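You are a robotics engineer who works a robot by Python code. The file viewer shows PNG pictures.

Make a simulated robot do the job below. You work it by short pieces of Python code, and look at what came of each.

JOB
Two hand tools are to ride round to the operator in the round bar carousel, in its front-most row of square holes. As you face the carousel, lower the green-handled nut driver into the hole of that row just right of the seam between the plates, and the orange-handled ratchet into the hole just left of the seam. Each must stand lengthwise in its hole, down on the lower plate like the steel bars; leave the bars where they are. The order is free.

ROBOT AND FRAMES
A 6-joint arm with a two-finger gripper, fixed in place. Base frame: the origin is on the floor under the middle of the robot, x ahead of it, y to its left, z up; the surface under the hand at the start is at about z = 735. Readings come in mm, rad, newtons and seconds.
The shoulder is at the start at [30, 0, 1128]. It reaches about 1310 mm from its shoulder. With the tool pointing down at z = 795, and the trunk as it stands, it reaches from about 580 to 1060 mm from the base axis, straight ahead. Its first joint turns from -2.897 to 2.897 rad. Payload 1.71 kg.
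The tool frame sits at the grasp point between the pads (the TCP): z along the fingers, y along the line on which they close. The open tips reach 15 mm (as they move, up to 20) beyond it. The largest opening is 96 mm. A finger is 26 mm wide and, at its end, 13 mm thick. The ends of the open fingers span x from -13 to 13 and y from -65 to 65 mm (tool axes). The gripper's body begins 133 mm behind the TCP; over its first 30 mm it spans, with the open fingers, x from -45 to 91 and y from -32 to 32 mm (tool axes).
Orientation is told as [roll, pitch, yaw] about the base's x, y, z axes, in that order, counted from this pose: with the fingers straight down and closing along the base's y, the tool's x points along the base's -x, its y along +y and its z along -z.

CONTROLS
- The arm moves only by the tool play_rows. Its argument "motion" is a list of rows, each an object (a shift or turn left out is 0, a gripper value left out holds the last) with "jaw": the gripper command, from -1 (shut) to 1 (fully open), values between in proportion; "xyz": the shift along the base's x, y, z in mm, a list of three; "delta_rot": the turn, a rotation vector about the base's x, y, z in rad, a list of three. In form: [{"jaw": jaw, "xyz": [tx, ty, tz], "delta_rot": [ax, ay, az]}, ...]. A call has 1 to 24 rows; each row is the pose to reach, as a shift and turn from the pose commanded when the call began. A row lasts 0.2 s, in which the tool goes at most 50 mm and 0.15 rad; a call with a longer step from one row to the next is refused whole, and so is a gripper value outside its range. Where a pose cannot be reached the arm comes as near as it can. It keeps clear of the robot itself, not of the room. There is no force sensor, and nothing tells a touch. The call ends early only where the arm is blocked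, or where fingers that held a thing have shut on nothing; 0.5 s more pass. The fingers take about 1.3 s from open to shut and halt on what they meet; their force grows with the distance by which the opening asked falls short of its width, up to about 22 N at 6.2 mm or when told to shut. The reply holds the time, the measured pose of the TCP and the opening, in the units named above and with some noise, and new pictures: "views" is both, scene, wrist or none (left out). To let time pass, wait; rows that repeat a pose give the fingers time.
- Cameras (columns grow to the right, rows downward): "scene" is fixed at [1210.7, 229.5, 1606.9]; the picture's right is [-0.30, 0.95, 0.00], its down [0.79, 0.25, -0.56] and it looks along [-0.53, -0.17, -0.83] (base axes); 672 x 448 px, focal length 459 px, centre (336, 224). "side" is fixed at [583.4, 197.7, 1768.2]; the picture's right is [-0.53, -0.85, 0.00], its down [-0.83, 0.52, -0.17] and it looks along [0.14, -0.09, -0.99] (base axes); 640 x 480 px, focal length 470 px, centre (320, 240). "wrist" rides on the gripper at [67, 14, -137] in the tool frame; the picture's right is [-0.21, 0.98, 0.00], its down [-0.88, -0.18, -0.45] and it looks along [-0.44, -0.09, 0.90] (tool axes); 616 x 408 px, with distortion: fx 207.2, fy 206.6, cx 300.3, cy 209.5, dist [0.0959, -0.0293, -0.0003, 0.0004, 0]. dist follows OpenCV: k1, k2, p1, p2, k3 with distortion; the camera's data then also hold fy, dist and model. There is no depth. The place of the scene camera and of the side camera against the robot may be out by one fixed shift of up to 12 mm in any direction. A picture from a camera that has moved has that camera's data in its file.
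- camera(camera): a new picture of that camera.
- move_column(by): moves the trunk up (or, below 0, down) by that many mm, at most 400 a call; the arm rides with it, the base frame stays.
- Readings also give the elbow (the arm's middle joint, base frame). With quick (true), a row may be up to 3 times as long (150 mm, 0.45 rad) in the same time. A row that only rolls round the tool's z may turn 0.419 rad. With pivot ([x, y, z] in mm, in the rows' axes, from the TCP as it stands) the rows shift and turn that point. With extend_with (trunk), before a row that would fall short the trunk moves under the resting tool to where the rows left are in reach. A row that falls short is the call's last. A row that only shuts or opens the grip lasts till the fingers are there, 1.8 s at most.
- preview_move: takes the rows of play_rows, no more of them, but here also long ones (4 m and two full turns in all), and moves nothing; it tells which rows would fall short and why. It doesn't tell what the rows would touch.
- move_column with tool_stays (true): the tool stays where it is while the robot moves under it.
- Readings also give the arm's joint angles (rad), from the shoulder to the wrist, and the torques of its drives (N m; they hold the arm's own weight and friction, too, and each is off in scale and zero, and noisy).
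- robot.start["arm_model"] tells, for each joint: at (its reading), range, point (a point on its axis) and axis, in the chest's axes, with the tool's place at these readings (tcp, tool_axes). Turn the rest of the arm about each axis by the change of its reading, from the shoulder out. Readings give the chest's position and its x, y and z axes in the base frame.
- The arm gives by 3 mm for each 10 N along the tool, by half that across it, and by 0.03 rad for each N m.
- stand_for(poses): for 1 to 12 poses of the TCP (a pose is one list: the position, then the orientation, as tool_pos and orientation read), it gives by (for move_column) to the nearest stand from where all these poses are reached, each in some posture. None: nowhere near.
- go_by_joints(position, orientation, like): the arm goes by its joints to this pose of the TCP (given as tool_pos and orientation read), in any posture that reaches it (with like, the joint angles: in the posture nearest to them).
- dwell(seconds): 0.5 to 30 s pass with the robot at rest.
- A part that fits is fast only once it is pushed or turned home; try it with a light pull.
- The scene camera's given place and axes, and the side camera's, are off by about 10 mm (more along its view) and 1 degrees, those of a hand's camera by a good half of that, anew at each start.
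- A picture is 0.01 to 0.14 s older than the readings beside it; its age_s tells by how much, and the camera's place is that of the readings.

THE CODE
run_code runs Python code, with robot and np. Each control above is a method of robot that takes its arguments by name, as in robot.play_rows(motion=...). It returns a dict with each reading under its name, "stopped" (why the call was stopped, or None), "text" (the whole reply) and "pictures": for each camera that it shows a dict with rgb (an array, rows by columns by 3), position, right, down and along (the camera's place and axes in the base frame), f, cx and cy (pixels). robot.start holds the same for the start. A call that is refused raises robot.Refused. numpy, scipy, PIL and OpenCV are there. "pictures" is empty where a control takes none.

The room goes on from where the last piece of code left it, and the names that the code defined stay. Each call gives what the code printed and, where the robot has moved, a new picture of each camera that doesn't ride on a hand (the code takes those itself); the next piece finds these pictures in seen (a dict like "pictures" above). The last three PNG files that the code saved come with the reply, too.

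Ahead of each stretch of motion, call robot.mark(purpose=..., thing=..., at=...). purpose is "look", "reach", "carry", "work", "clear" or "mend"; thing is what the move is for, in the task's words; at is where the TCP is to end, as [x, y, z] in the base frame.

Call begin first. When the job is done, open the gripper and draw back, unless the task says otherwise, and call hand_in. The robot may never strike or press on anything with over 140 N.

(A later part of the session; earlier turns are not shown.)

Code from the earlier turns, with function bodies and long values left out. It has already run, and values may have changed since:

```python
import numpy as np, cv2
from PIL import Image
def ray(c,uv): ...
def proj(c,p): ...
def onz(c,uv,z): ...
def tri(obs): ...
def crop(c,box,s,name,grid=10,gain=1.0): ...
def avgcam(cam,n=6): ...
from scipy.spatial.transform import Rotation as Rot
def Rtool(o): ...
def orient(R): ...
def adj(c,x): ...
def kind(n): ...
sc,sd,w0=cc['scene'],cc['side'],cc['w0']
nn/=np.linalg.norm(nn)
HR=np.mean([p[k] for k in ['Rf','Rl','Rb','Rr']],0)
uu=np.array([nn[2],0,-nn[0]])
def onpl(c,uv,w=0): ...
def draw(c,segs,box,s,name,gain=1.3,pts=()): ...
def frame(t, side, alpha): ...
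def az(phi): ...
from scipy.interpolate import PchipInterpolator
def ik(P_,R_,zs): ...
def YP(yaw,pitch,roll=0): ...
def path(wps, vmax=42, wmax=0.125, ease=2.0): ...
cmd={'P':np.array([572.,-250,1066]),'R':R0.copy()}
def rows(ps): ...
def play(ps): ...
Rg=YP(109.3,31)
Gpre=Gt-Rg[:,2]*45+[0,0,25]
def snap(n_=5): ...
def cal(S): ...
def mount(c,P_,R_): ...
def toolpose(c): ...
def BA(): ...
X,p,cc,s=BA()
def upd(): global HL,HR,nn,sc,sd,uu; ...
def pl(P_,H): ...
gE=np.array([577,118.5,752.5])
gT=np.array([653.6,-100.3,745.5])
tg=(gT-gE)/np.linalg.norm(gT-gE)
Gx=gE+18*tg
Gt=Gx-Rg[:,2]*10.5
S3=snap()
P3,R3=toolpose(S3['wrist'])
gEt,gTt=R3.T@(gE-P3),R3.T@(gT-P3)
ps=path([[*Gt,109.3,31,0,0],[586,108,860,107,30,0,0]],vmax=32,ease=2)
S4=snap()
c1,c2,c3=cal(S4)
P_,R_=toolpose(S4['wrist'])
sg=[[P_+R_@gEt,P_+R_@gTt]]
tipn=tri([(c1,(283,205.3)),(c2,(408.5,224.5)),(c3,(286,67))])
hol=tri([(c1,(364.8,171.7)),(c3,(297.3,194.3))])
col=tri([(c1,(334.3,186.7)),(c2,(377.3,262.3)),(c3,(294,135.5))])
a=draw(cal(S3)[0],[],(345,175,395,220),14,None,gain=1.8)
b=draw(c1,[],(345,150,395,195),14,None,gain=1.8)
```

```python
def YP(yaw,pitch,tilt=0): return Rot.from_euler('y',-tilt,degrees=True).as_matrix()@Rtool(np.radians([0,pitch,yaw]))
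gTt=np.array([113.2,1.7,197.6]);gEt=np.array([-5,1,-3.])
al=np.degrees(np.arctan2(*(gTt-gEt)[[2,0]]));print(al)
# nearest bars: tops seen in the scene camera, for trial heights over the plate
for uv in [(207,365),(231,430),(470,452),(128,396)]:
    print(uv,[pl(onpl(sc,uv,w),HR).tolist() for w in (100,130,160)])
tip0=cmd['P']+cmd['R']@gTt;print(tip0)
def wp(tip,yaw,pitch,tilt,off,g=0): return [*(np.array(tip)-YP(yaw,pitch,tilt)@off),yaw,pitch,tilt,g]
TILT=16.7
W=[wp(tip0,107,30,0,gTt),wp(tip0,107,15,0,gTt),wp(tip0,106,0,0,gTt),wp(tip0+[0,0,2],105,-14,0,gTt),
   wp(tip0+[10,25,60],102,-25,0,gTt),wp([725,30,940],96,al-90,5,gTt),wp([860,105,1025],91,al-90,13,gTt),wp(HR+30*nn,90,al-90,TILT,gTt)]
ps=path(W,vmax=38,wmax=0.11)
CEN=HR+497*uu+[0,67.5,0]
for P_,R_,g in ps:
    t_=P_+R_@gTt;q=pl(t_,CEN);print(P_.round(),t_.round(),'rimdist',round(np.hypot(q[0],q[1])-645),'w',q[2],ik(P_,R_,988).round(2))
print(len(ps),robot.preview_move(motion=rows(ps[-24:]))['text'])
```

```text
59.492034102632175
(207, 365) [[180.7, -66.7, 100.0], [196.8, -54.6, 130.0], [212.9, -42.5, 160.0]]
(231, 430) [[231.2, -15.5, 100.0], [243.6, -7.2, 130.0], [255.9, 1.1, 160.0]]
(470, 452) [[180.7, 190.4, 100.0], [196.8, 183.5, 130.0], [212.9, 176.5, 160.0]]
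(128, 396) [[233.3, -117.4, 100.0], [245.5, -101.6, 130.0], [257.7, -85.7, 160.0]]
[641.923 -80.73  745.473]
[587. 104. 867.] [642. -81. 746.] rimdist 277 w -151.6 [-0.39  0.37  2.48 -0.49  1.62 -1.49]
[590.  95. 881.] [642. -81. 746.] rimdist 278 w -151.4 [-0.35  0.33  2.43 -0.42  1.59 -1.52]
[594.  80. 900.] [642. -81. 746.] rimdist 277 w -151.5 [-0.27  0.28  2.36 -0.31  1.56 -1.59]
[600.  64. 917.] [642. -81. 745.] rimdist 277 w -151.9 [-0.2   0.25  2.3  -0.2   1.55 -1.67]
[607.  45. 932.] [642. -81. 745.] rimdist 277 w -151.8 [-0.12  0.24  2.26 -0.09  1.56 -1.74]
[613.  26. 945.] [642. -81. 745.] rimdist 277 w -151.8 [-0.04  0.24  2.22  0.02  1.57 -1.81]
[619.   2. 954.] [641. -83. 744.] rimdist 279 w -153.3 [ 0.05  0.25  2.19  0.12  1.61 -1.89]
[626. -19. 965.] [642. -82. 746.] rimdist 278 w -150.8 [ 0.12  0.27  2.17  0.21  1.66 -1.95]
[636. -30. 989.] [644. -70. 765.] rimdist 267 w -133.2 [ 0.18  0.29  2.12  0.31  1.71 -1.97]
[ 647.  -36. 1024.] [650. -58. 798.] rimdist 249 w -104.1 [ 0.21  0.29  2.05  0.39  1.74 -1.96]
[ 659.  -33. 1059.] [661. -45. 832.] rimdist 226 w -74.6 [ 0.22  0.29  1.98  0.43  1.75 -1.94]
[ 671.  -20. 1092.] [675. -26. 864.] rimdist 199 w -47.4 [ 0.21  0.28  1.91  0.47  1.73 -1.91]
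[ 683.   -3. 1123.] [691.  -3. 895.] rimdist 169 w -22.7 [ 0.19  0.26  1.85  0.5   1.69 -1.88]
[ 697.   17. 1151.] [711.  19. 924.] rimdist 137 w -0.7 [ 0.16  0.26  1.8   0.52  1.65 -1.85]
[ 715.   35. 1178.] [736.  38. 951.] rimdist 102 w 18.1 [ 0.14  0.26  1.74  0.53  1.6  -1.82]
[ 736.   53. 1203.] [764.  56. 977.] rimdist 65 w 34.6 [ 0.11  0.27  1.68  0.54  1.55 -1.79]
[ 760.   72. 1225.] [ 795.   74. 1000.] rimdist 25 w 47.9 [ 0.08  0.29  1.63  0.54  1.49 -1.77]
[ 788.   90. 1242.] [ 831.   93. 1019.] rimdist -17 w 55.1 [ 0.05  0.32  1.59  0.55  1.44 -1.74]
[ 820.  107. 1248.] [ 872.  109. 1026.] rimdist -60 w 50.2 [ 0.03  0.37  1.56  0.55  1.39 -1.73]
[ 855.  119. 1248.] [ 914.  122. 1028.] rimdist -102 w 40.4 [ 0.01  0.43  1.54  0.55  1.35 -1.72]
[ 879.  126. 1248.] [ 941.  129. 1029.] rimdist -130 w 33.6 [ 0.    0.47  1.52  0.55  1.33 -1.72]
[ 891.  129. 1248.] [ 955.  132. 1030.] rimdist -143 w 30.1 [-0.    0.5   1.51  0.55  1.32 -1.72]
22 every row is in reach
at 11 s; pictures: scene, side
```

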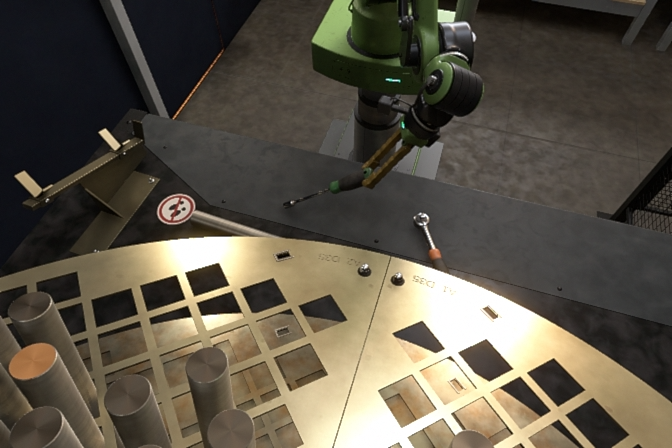

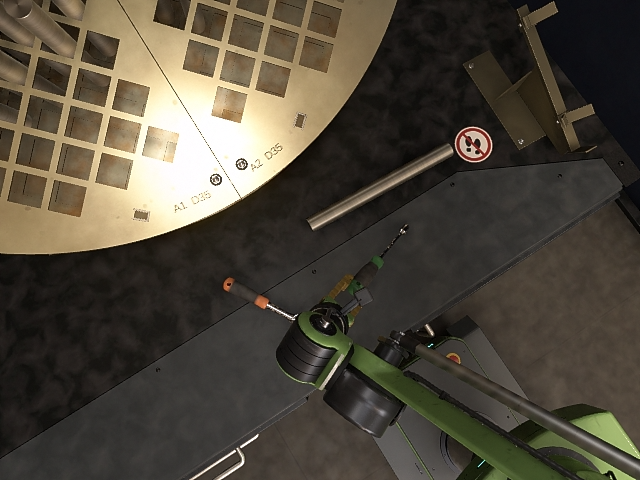

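```python
def path(wps,vmax=42,wmax=0.125,ease=2.0,off=np.zeros(3)):
    W=np.array(wps,float)
    pos=lambda a:a[:3]-YP(*a[3:6])@off
    def cost(a,b): return max(np.linalg.norm(pos(a)-pos(b))/vmax,Rot.from_matrix(YP(*a[3:6])@YP(*b[3:6]).T).magnitude()/wmax,1e-6)
    t=np.r_[0,np.cumsum([cost(a,b) for a,b in zip(W[:-1],W[1:])])]
    f=PchipInterpolator(t,W);tt=np.linspace(0,t[-1],300);D=f(tt)
    sl=np.r_[0,np.cumsum([cost(a,b) for a,b in zip(D[:-1],D[1:])])]
    n_=1
    while True:
        k=np.arange(n_);w=np.minimum(1,np.minimum(k+1,n_-k)/(ease+1))
        if w.sum()>=sl[-1]: break
        n_+=1
    Q=f(np.interp(np.cumsum(w)/w.sum()*sl[-1],sl,tt))
    return [(pos(q_),YP(*q_[3:6]),q_[6]) for q_ in Q]
W=[[*tip0,107,30,0,0],[*tip0,106,0,0,0],[*(tip0+[0,0,2]),105,-16,0,0],[*(tip0+[6,15,50]),102,-27,0,0]]
ps=path(W,vmax=35,wmax=0.11,off=gTt,ease=1.5)
r=play(ps)
S5=snap();c1,c2,c3=cal(S5);P_,R_=toolpose(S5['wrist']);sg=[[P_+R_@gEt,P_+R_@gTt]]
draw(c3,sg,(150,0,470,300),3.5,'a.png')
draw(c1,sg,(180,30,360,230),5,'b.png',gain=1.6)
```

```text
STOPPED stopped in row 5: the held thing left the tool; the commanded pose is now the measured one
clock: 12.4
tool_pos: [602.5, 61.4, 921.9]
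orientation: [-0.003, 0.167, 1.86]
finger_gap: 0.0
joint angles: [-0.185, 0.201, 0.0, 2.274, -0.169, 1.536, -1.672]
joint torques: [0.75, -23.84, 0.0, -13.4, -0.2, 0.0, -0.02]
elbow: [130.1, 21.0, 1480.4]
joints allow a turn about the tool's z of: [4.538, -1.222]
trunk travel left (down, up): [-156.0, 234.0]
chest position: [15.9, 0.5, 989.4]
chest axes: [[0.9999, -0.0001, -0.0158], [0.0, 1.0, -0.0005], [0.0158, 0.0005, 0.9999]]
stopped in row 5: the held thing left the tool; the commanded pose is now the measured one
err [ -44.767  115.867 -101.028] [-0.618 -0.16   0.077]
at 13 s; pictures: scene, side, a.png, b.png
```

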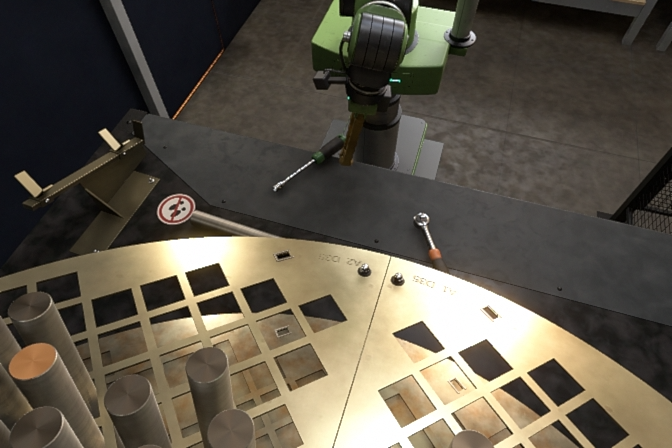

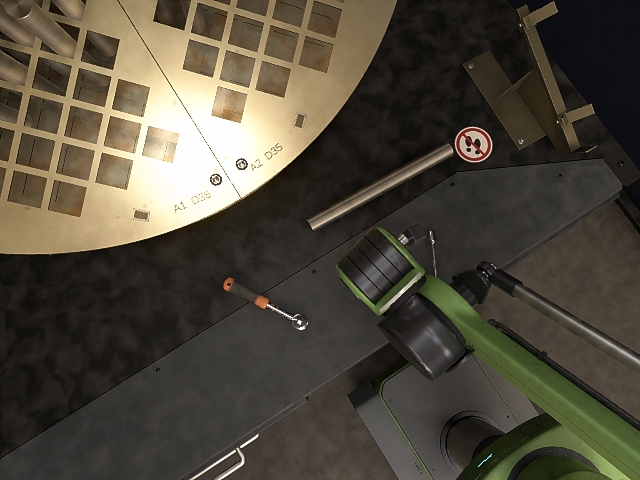

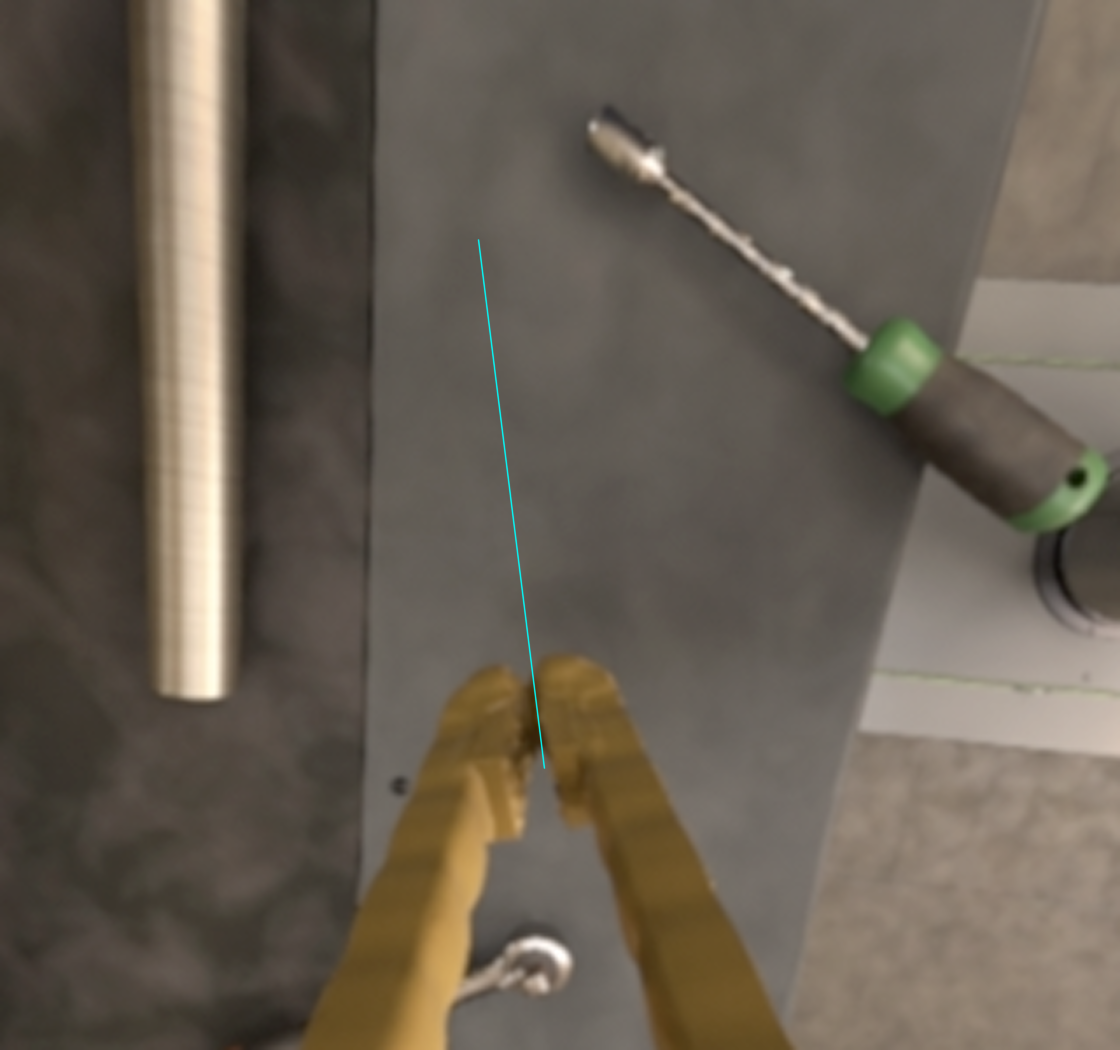

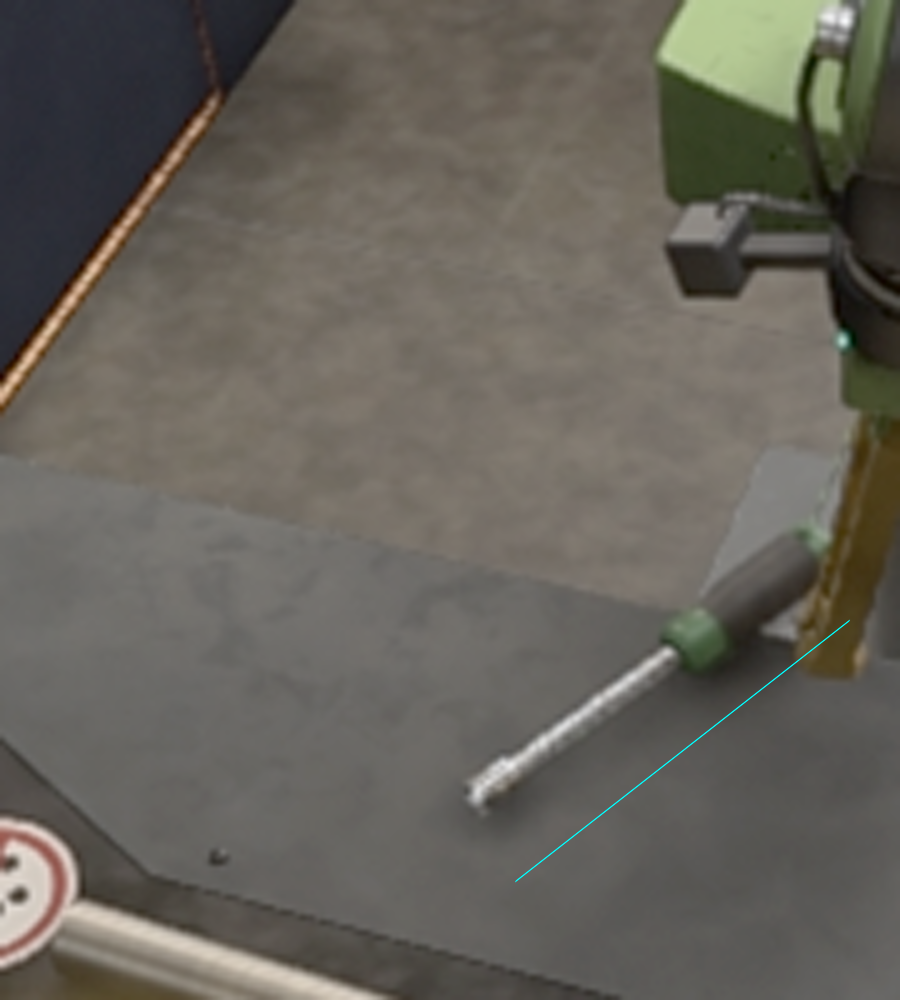

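```python
cmd['P']=np.array(r['tool_pos']);cmd['R']=Rtool(r['orientation'])
def play(ps):
    for i in range(0,len(ps),24):
        ch=ps[i:i+24];r=robot.play_rows(motion=rows(ch))
        cmd['P'],cmd['R']=np.array(ch[-1][0]),ch[-1][1]
        if r['stopped']:
            print('STOPPED',r['stopped']);cmd['P']=np.array(r['tool_pos']);cmd['R']=Rtool(r['orientation']);break
    print(r['text']);print('err',np.array(r['tool_pos'])-cmd['P'],Rot.from_matrix(Rtool(r['orientation'])@cmd['R'].T).as_rotvec())
    return r
S6=snap();c1,c2,c3=cal(S6)
print(np.abs(S6['wrist']['rgb'].astype(int)-S5['wrist']['rgb']).max(),np.abs(S6['scene']['rgb'].astype(int)-S5['scene']['rgb'])[130:200,270:350].max())
crop(S6['wrist'],(300,10,490,170),7,'a.png',gain=1.4)
crop(S6['scene'],(265,125,365,200),12,'b.png',gain=1.6,grid=5)
crop(S6['wrist'],(240,170,370,300),9,'c.png',gain=1.4)
```

```text
3 83
at 13 s; pictures: a.png, b.png, c.png
```

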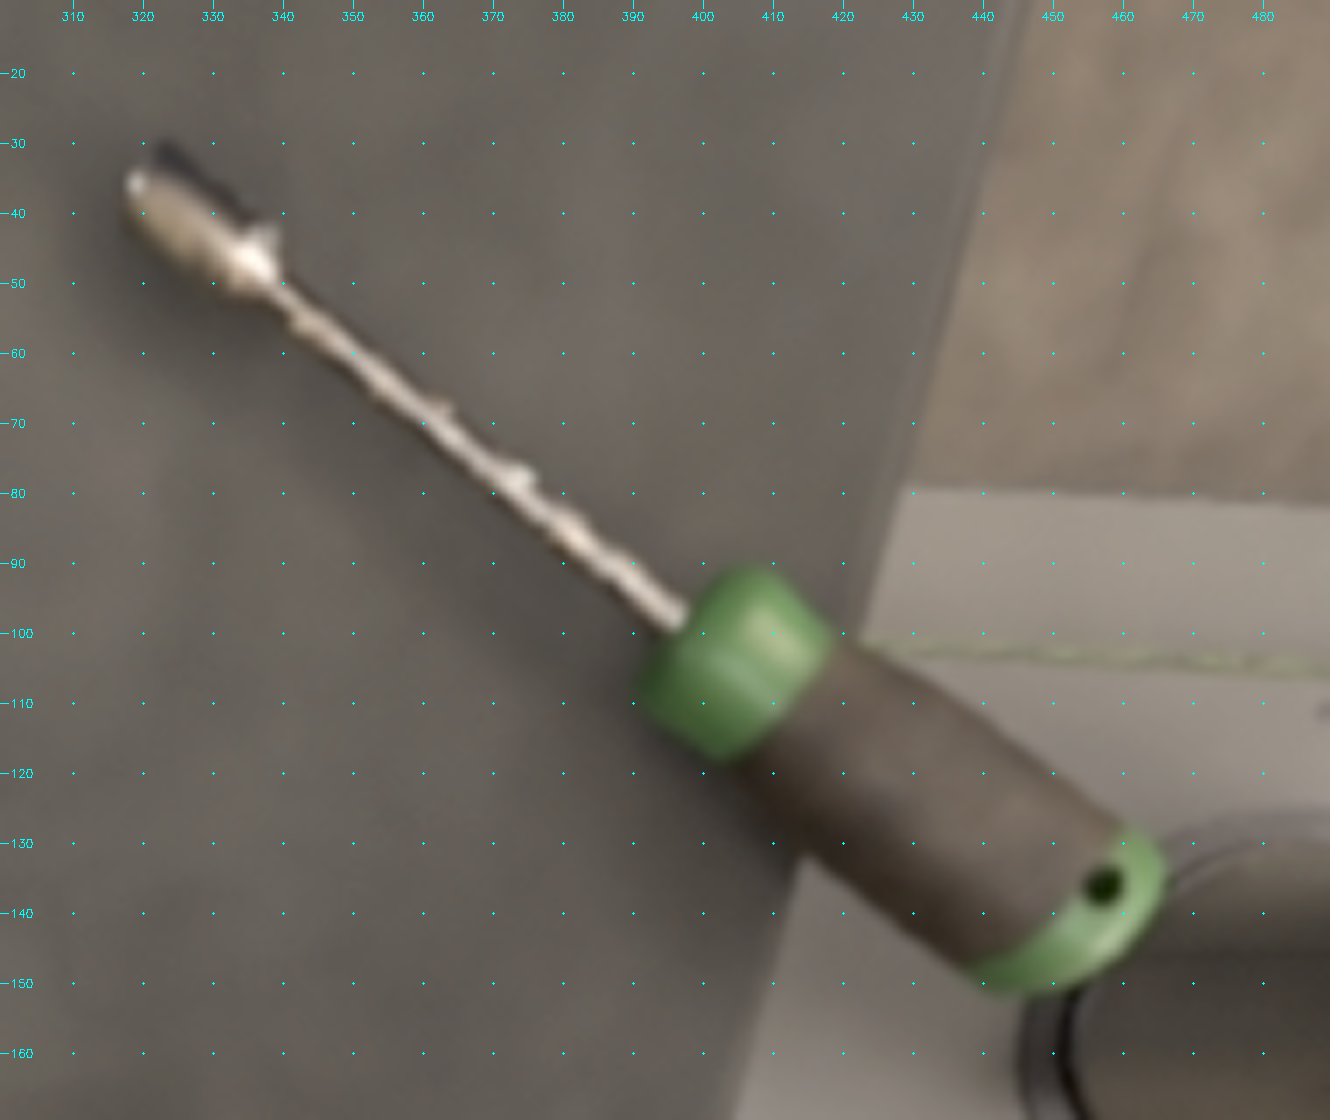

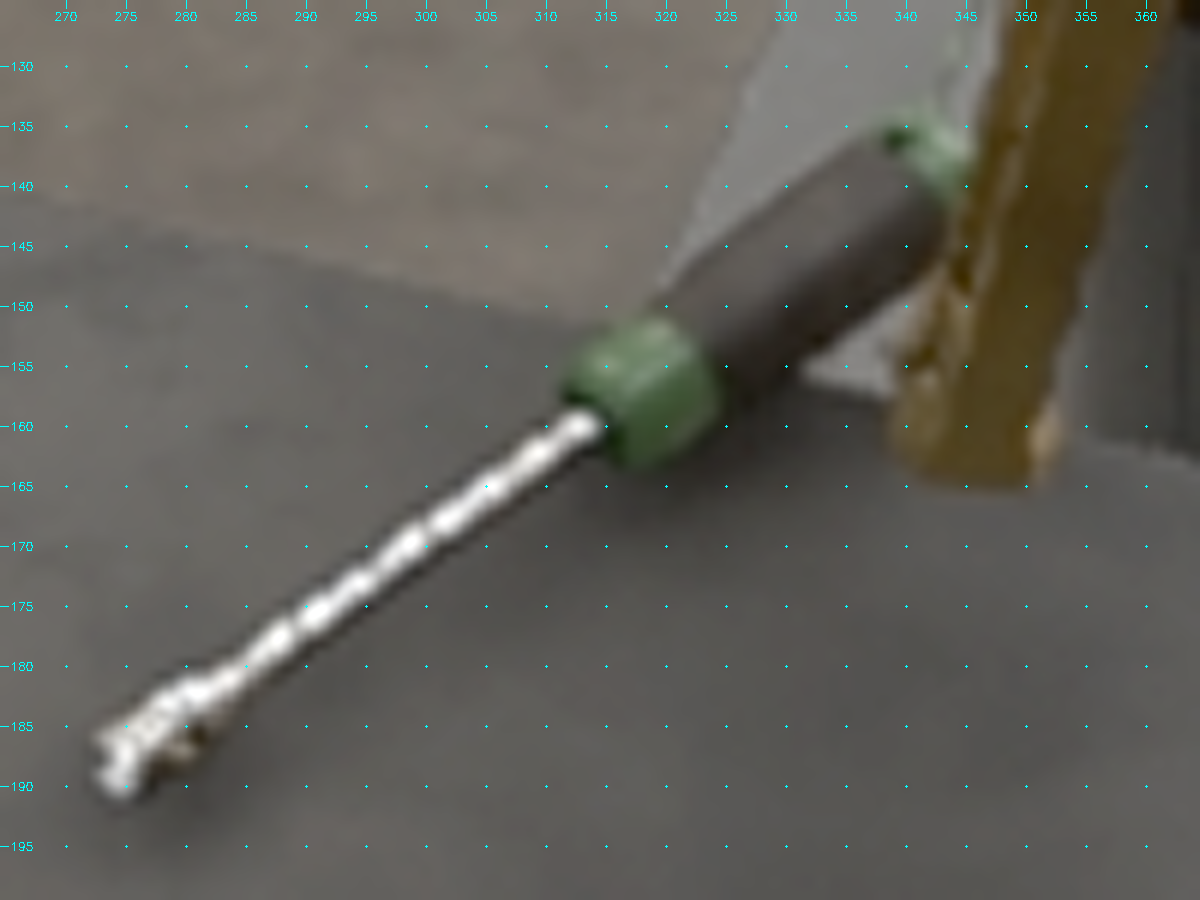

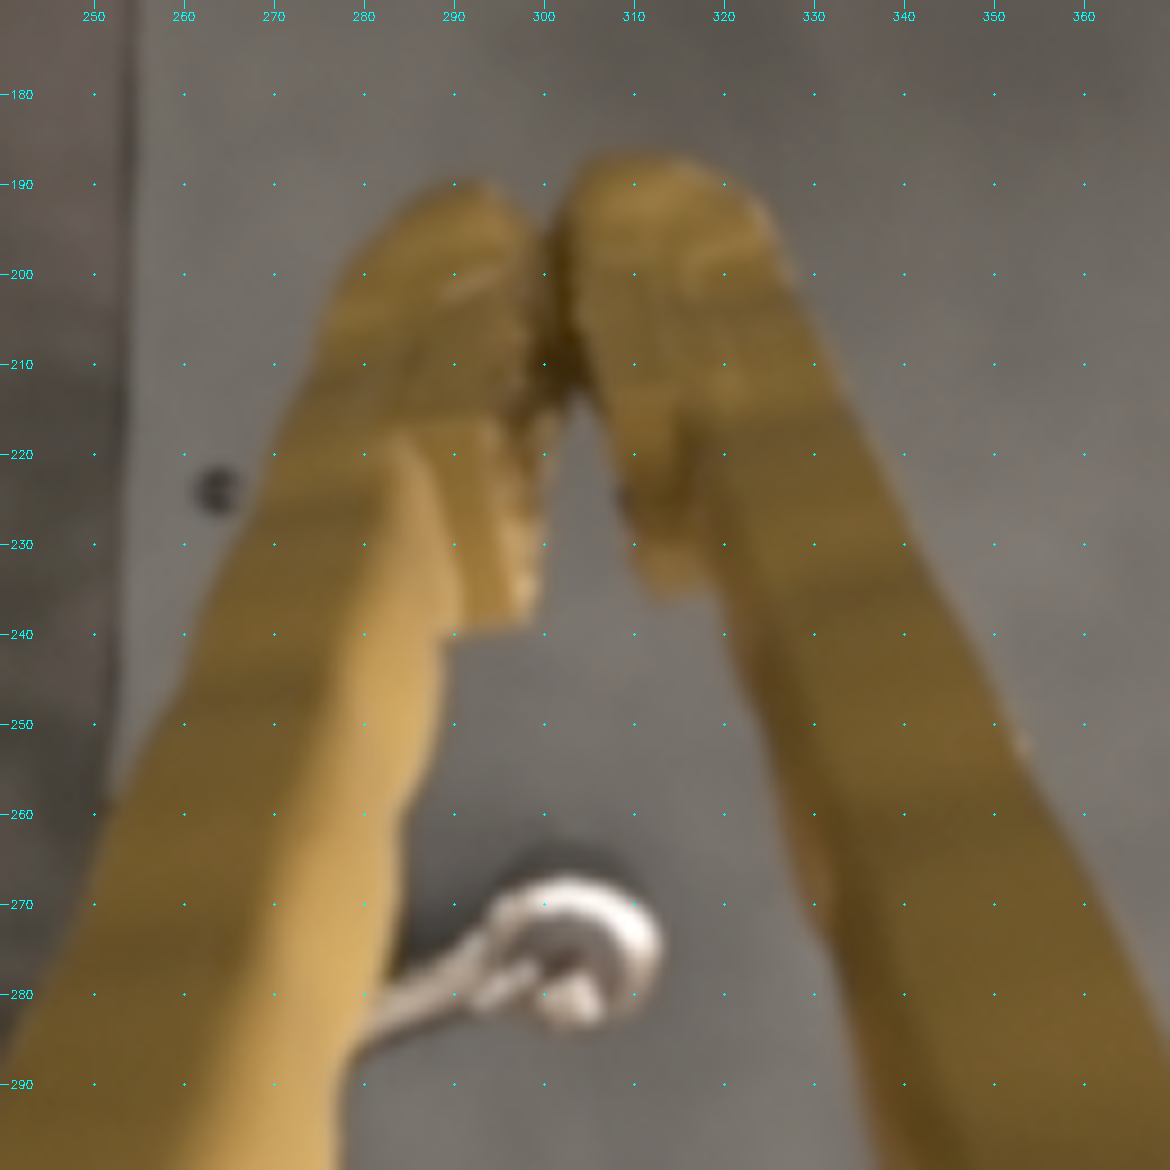

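```python
S7=snap();print([np.abs(S7[k]['rgb'].astype(int)-S6[k]['rgb']).max() for k in ['scene','side','wrist']])
T_=tri([(c1,(273.8,187.8)),(c3,(320,34))]);N_=tri([(c1,(313.8,159.3)),(c3,(397.5,98.5))]);K_=tri([(c1,(318,157.2)),(c3,(404.5,104))]);H_=tri([(c1,(339,135.7)),(c3,(457,136))])
print(T_,N_,K_,H_)
d=T_[0]-K_[0];print(np.linalg.norm(d),np.degrees(np.arctan2(d[1],d[0])),np.degrees(np.arcsin(d[2]/np.linalg.norm(d))))
for z in (752,756):
  a,b=onz(c3,(438,148.7),z),onz(c3,(460,127.5),z);print(a,b,(a+b)/2)
  a,b=onz(c3,(416,132.5),z),onz(c3,(435,108.5),z);print(a,b,(a+b)/2)
print('edge',onz(c3,(428.5,79),736),onz(c3,(409,150),736),onz(c1,(300,149),736),onz(c1,(335,156.7),736))
print('s1',proj(c3,p['s1']),'seen 263.7,224.2', 'sq',proj(c3,p['sq']),'seen 303.3,281.3')
crop(S6['side'],(400,210,500,310),9,'a.png',gain=1.7)
```

```text
[np.int64(3), np.int64(3), np.int64(6)]
(array([ 602.9, -116.1,  750.4]), array([0.3, 0.3])) (array([494. , -54.1, 754.9]), array([0.1, 0.1])) (array([482.4, -48.2, 752.2]), array([0.8, 0.8])) (array([420. , -12.8, 776.6]), array([0.1, 0.1]))
138.3253411345875 -29.400627774115694 -0.7455995634542899
[423.735   2.743 752.   ] [404.541 -25.582 752.   ] [414.138 -11.42  752.   ]
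[458.302 -15.861 752.   ] [442.812 -46.039 752.   ] [450.557 -30.95  752.   ]
[425.994   2.862 756.   ] [407.042 -25.107 756.   ] [416.518 -11.122 756.   ]
[460.126 -15.508 756.   ] [444.831 -45.306 756.   ] [452.478 -30.407 756.   ]
edge [453.728 -82.596 736.   ] [454.198   6.97  736.   ] [ 455.781 -105.376  736.   ] [454.163 -12.448 736.   ]
s1 [264.831 224.209] seen 263.7,224.2 sq [303.433 281.228] seen 303.3,281.3
at 13 s; pictures: a.png
```

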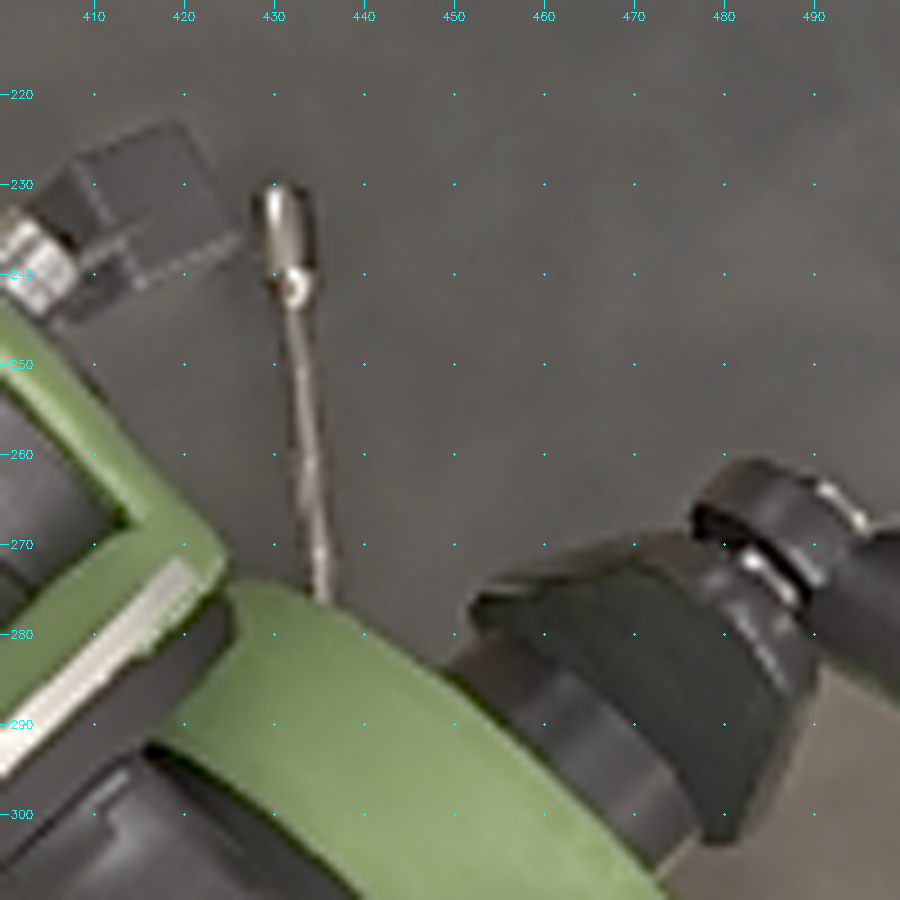

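```python
print(tri([(c1,(273.8,187.8)),(c3,(320,34)),(c2,(430.7,230.3))]))
gT=np.array([602.9,-116.1,748]);tg=np.array([np.cos(np.radians(-29.3)),np.sin(np.radians(-29.3)),-0.04]);tg/=np.linalg.norm(tg);gE=gT-231*tg;print(gE)
for g in (30,45):
  for yaw in (-29.3,150.7):
    for a_ in (0,10,20,30):
        R_=YP(yaw,-a_ if yaw<0 else a_);P_=gE+g*tg+[0,0,2]
        print(g,yaw,a_,robot.stand_for(poses=[[float(v) for v in np.r_[P_,orient(R_)]]])['text'],ik(P_,R_,900).round(2))
P_=gE+30*tg+[0,0,2]
print(robot.preview_move(motion=rows([(P_+[0,0,80],YP(-29.3,0),60),(P_,YP(-29.3,0),60)]))['text'])
print(robot.preview_move(motion=rows([(P_+[0,0,80],YP(150.7,0),60),(P_,YP(150.7,0),60)]))['text'])
```

```text
(array([ 602.6, -115.9,  750.2]), array([0.5, 0.2, 0.5]))
[401.613  -3.143 757.233]
30 -29.3 0 by: 0.0 [ 0.04  0.1   2.57 -0.    1.57  0.47]
30 -29.3 10 by: -100.0 [-0.01  0.04  2.59 -0.09  1.42  0.53]
30 -29.3 20 by: -100.0 [-0.08  0.01  2.64 -0.2   1.28  0.62]
30 -29.3 30 by: None [-0.15  0.02  2.74 -0.34  1.17  0.73]
30 150.7 0 by: 0.0 [ 0.04  0.1   2.57  0.    1.57 -2.67]
30 150.7 10 by: -100.0 [-0.01  0.04  2.59 -0.09  1.42 -2.61]
30 150.7 20 by: -100.0 [-0.08  0.01  2.64 -0.2   1.28 -2.53]
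30 150.7 30 by: None [-0.15  0.02  2.74 -0.34  1.17 -2.41]
45 -29.3 0 by: 0.0 [ 0.06  0.12  2.57 -0.    1.57  0.45]
45 -29.3 10 by: -100.0 [ 0.01  0.06  2.59 -0.08  1.42  0.51]
45 -29.3 20 by: -100.0 [-0.05  0.03  2.65 -0.19  1.28  0.59]
45 -29.3 30 by: None [-0.12  0.04  2.74 -0.33  1.16  0.7 ]
45 150.7 0 by: 0.0 [ 0.06  0.12  2.57  0.    1.57 -2.69]
45 150.7 10 by: -100.0 [ 0.01  0.06  2.59 -0.08  1.42 -2.63]
45 150.7 20 by: -100.0 [-0.05  0.03  2.65 -0.19  1.28 -2.55]
45 150.7 30 by: None [-0.12  0.04  2.74 -0.33  1.16 -2.44]
every row is in reach
every row is in reach
at 13 s; pictures: scene, side
```

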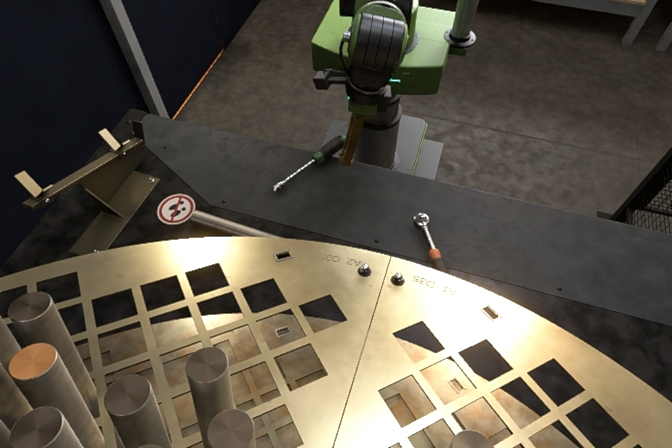

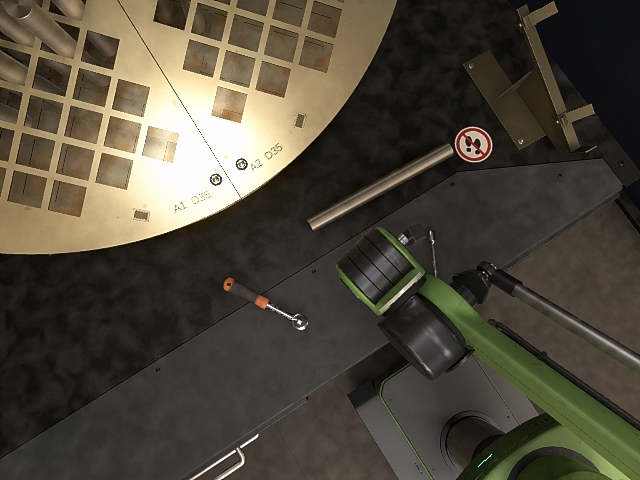

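```python
Rg=YP(150.7,15);Gx=gE+30*tg;Gx[2]=754;Gt=Gx-Rg[:,2]*5
robot.mark(purpose='mend',thing='green-handled nut driver',at=[float(v) for v in Gt])
r=robot.move_column(by=-100);print(r['text'])
cmd['P']=cmd['P']+[0,0,-100]
Gpre=Gt-Rg[:,2]*62
o=np.degrees(orient(cmd['R']))
ps=path([[*cmd['P'],o[2],o[1],0,0],[*(0.5*(cmd['P']+Gpre)+[0,0,5]),130,12,0,50],[*Gpre,150.7,15,0,72]],vmax=35,wmax=0.12)
pv=robot.preview_move(motion=rows(ps+[(Gt,Rg,66)]));print(pv['text'])
if 'every row is in reach' in pv['text']:
    r=play(ps)
    S8=snap();c1,c2,c3=cal(S8)
    draw(c3,[[gE,gT]],(150,0,470,300),3.5,'a.png',pts=[Gx])
    crop(S8['wrist'],(250,90,370,240),8,'b.png',gain=1.4)
    crop(S8['scene'],(280,70,380,180),10,'c.png',gain=1.6,grid=5)
```

```text
clock: 15.1
tool_pos: [600.7, 61.0, 822.7]
orientation: [-0.003, 0.167, 1.86]
finger_gap: 0.0
joint angles: [-0.185, 0.202, 0.0, 2.274, -0.171, 1.536, -1.672]
joint torques: [0.37, -23.5, 0.29, -14.11, -0.33, 0.05, 0.01]
elbow: [131.2, 16.6, 1378.8]
trunk travel left (down, up): [-56.0, 334.0]
chest position: [13.3, 0.4, 888.3]
chest axes: [[0.9999, 0.0, -0.0157], [0.0, 1.0, -0.0001], [0.0157, 0.0001, 0.9999]]
every row is in reach
clock: 17.2
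tool_pos: [412.1, -11.0, 818.4]
orientation: [0.001, 0.266, 2.635]
finger_gap: 71.2
joint angles: [-0.072, -0.283, 0.0, 2.285, -0.15, 1.335, -2.543]
joint torques: [0.58, -5.25, -0.41, -14.89, -0.31, -0.05, -0.05]
elbow: [-109.1, -9.1, 1368.1]
joints allow a turn about the tool's z of: [5.411, -0.349]
trunk travel left (down, up): [-56.0, 334.0]
chest position: [13.0, 0.4, 888.2]
chest axes: [[0.9999, 0.0001, -0.0153], [-0.0001, 1.0, 0.0], [0.0153, 0.0, 0.9999]]
err [-0.532 -1.674 -0.317] [-0.003 -0.003  0.005]
at 17 s; pictures: scene, side, a.png, b.png, c.png
```

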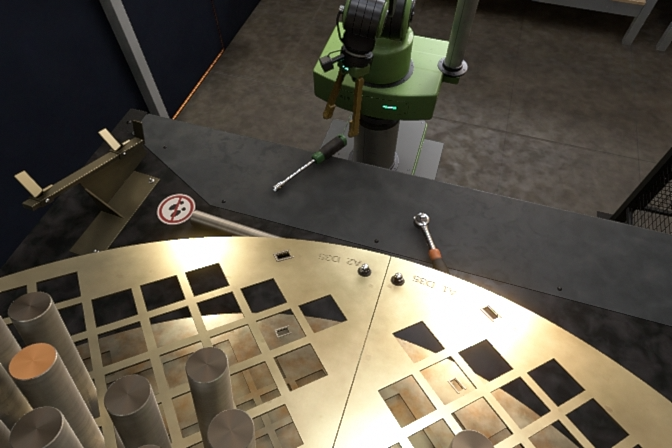

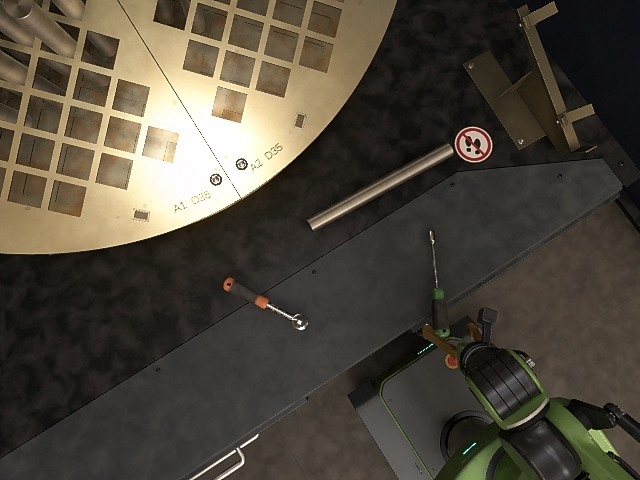

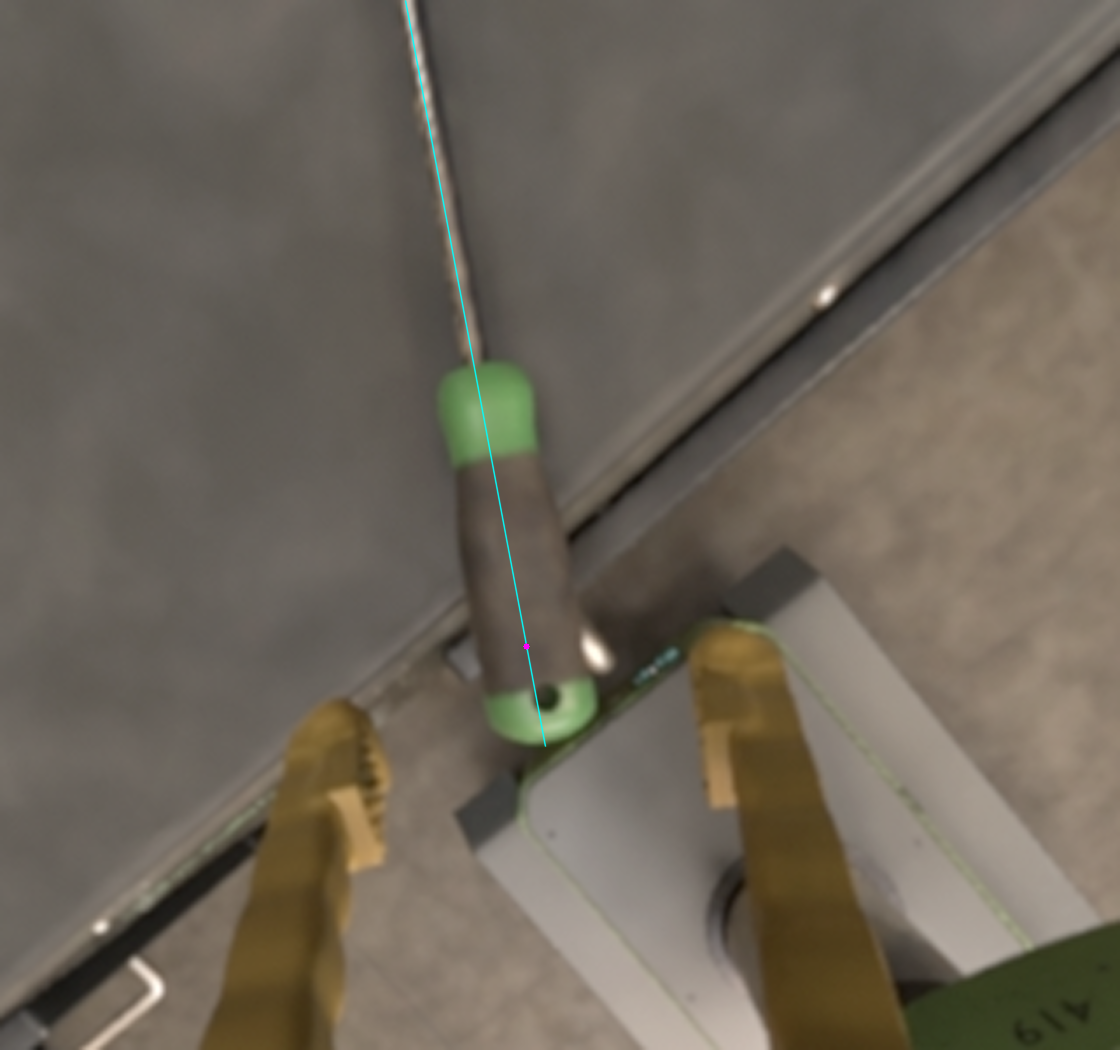

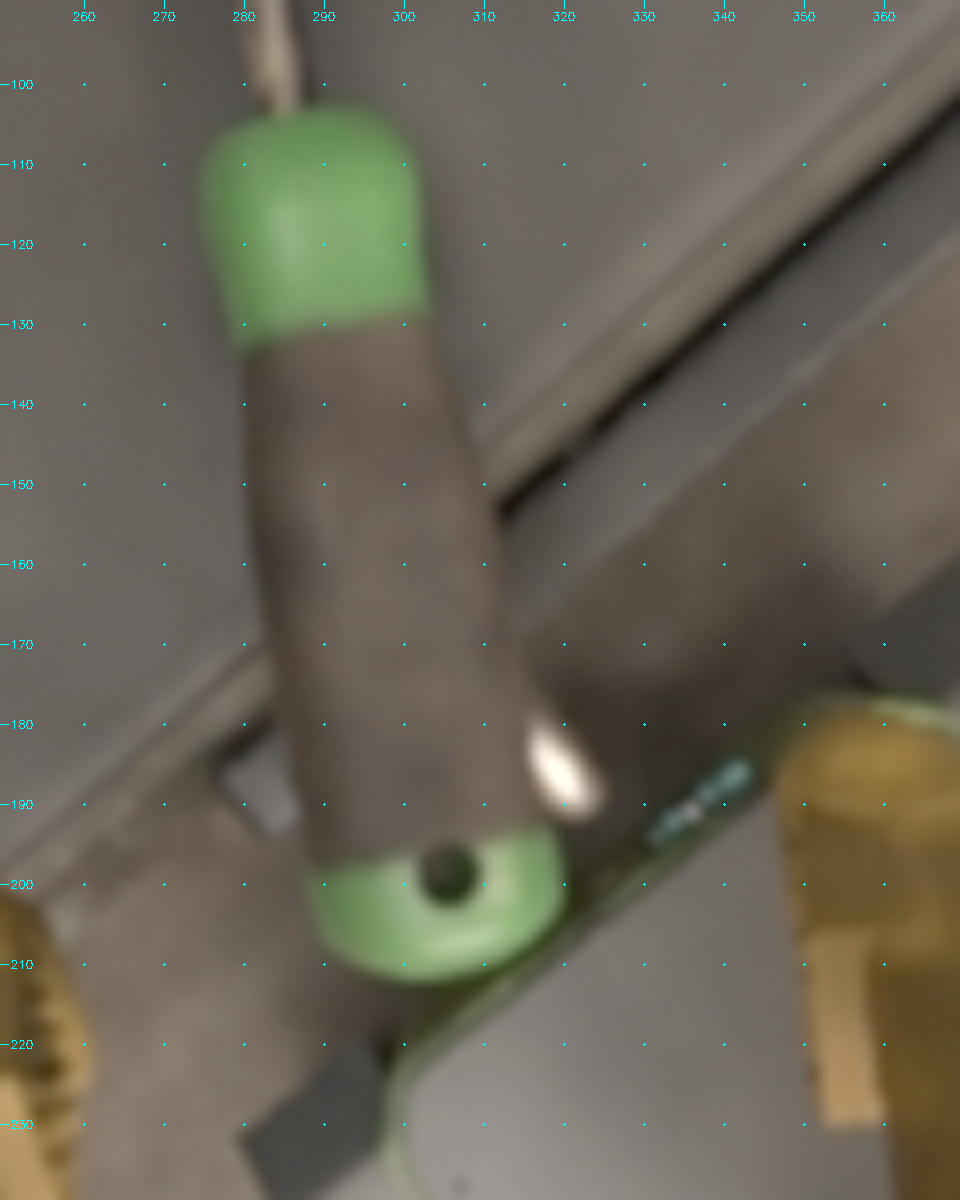

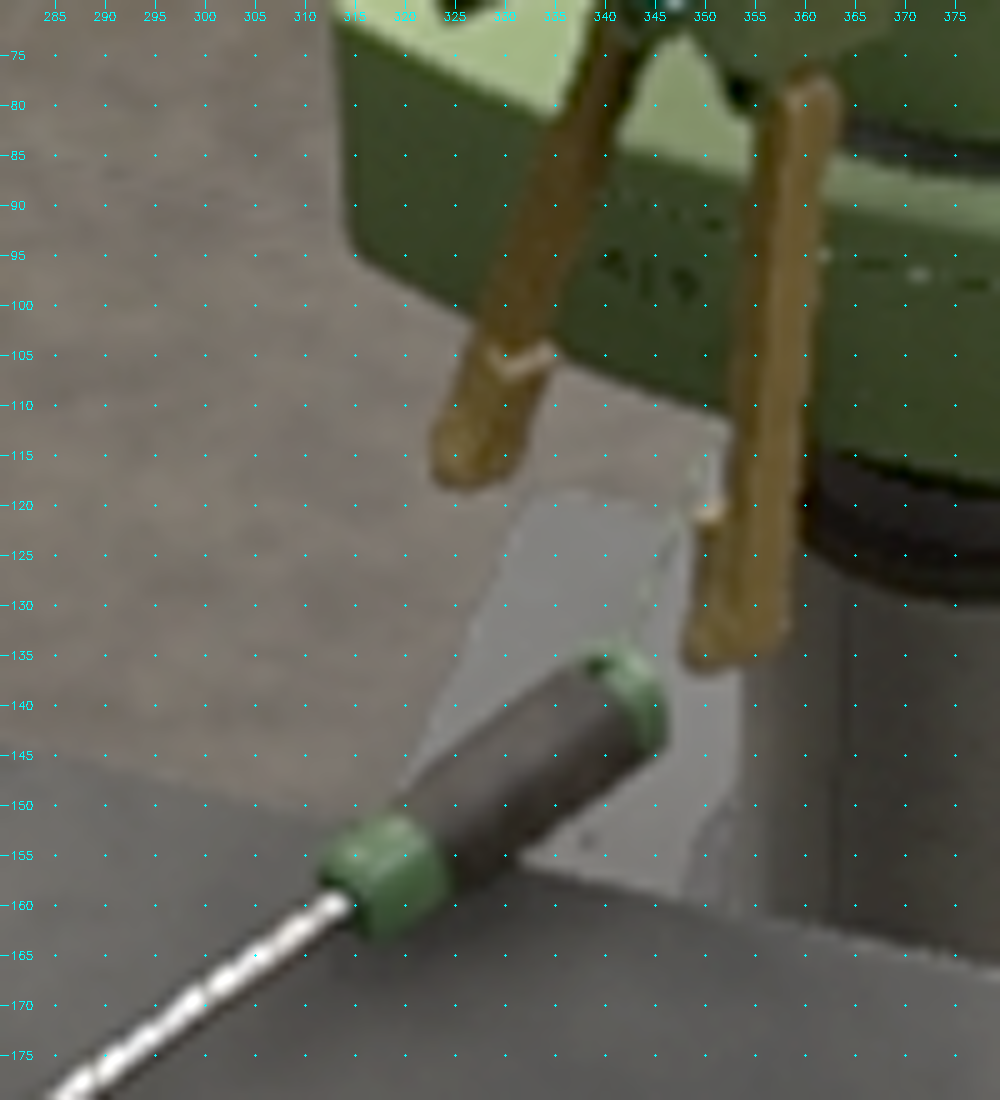

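```python
w6=cal(S6)[2]
print('hole',tri([(c1,(339.2,136)),(w6,(457,136)),(c3,(305.4,198.6))]))
print('collar',tri([(c1,(318,157.2)),(w6,(404.5,104)),(c3,(288.8,117))]))
print('cap ring',tri([(c1,(340.5,140.8)),(w6,(449,138)),(c3,(303.8,195.5))]))
print('edge',[onz(c3,uv,736).round(1) for uv in [(260,187),(340,121),(340,128)]])
for z in (752,756): print(onz(c3,(305.7,212),z),onz(c3,(300,178),z),np.linalg.norm(onz(c3,(288.2,198),z)-onz(c3,(319.3,193),z)))
```

```text
hole (array([414.1, -14. , 768.6]), array([0.7, 0.9, 0.3]))
collar (array([483.1, -49. , 753.1]), array([1.8, 0.3, 2.1]))
cap ring (array([415.3, -11.7, 754.1]), array([1.6, 0.1, 1.7]))
edge [array([453.8,  20.7, 736. ]), array([450. , -89.5, 736. ]), array([444.7, -85.4, 736. ])]
[400.917  -3.16  752.   ] [432.47  -21.799 752.   ] 33.28521858106118
[401.515  -3.801 756.   ] [432.487 -22.097 756.   ] 32.67258722061784
at 17 s; pictures: none, as the robot has not moved
```

```python
gE=np.array([401.2,-3.5,754]);gT=np.array([602.7,-116,748.5]);tg=(gT-gE)/np.linalg.norm(gT-gE)
Gx=gE+31*tg;Gt=Gx-Rg[:,2]*3.2;print(Gt)
robot.mark(purpose='mend',thing='green-handled nut driver',at=[float(v) for v in Gt])
ps=path([[*Gpre,150.7,15,0,72],[*Gt,150.7,15,0,54]],vmax=20,ease=1.5)+[(Gt,Rg,0)]
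r=play(ps)
S9=snap();c1,c2,c3=cal(S9)
draw(c3,[[gE,gT]],(200,60,420,280),5,'a.png')
draw(c1,[[gE,gT]],(260,80,400,200),8,'b.png',gain=1.6)
```

```text
[427.537 -18.202 756.352]
clock: 19.5
tool_pos: [426.6, -16.5, 755.2]
orientation: [0.001, 0.264, 2.635]
finger_gap: 32.2
joint angles: [-0.045, -0.065, 0.0, 2.55, -0.143, 1.333, -2.569]
joint torques: [0.7, -11.39, 0.02, -11.06, 0.2, -0.12, -0.09]
elbow: [-1.7, 0.2, 1387.5]
joints allow a turn about the tool's z of: [5.585, -0.349]
trunk travel left (down, up): [-56.0, 334.0]
chest position: [13.2, 0.4, 888.2]
chest axes: [[0.9999, 0.0001, -0.0155], [-0.0001, 1.0, 0.0], [0.0155, 0.0, 0.9999]]
err [-0.937  1.702 -1.152] [-0.002 -0.001  0.005]
at 20 s; pictures: scene, side, a.png, b.png
```

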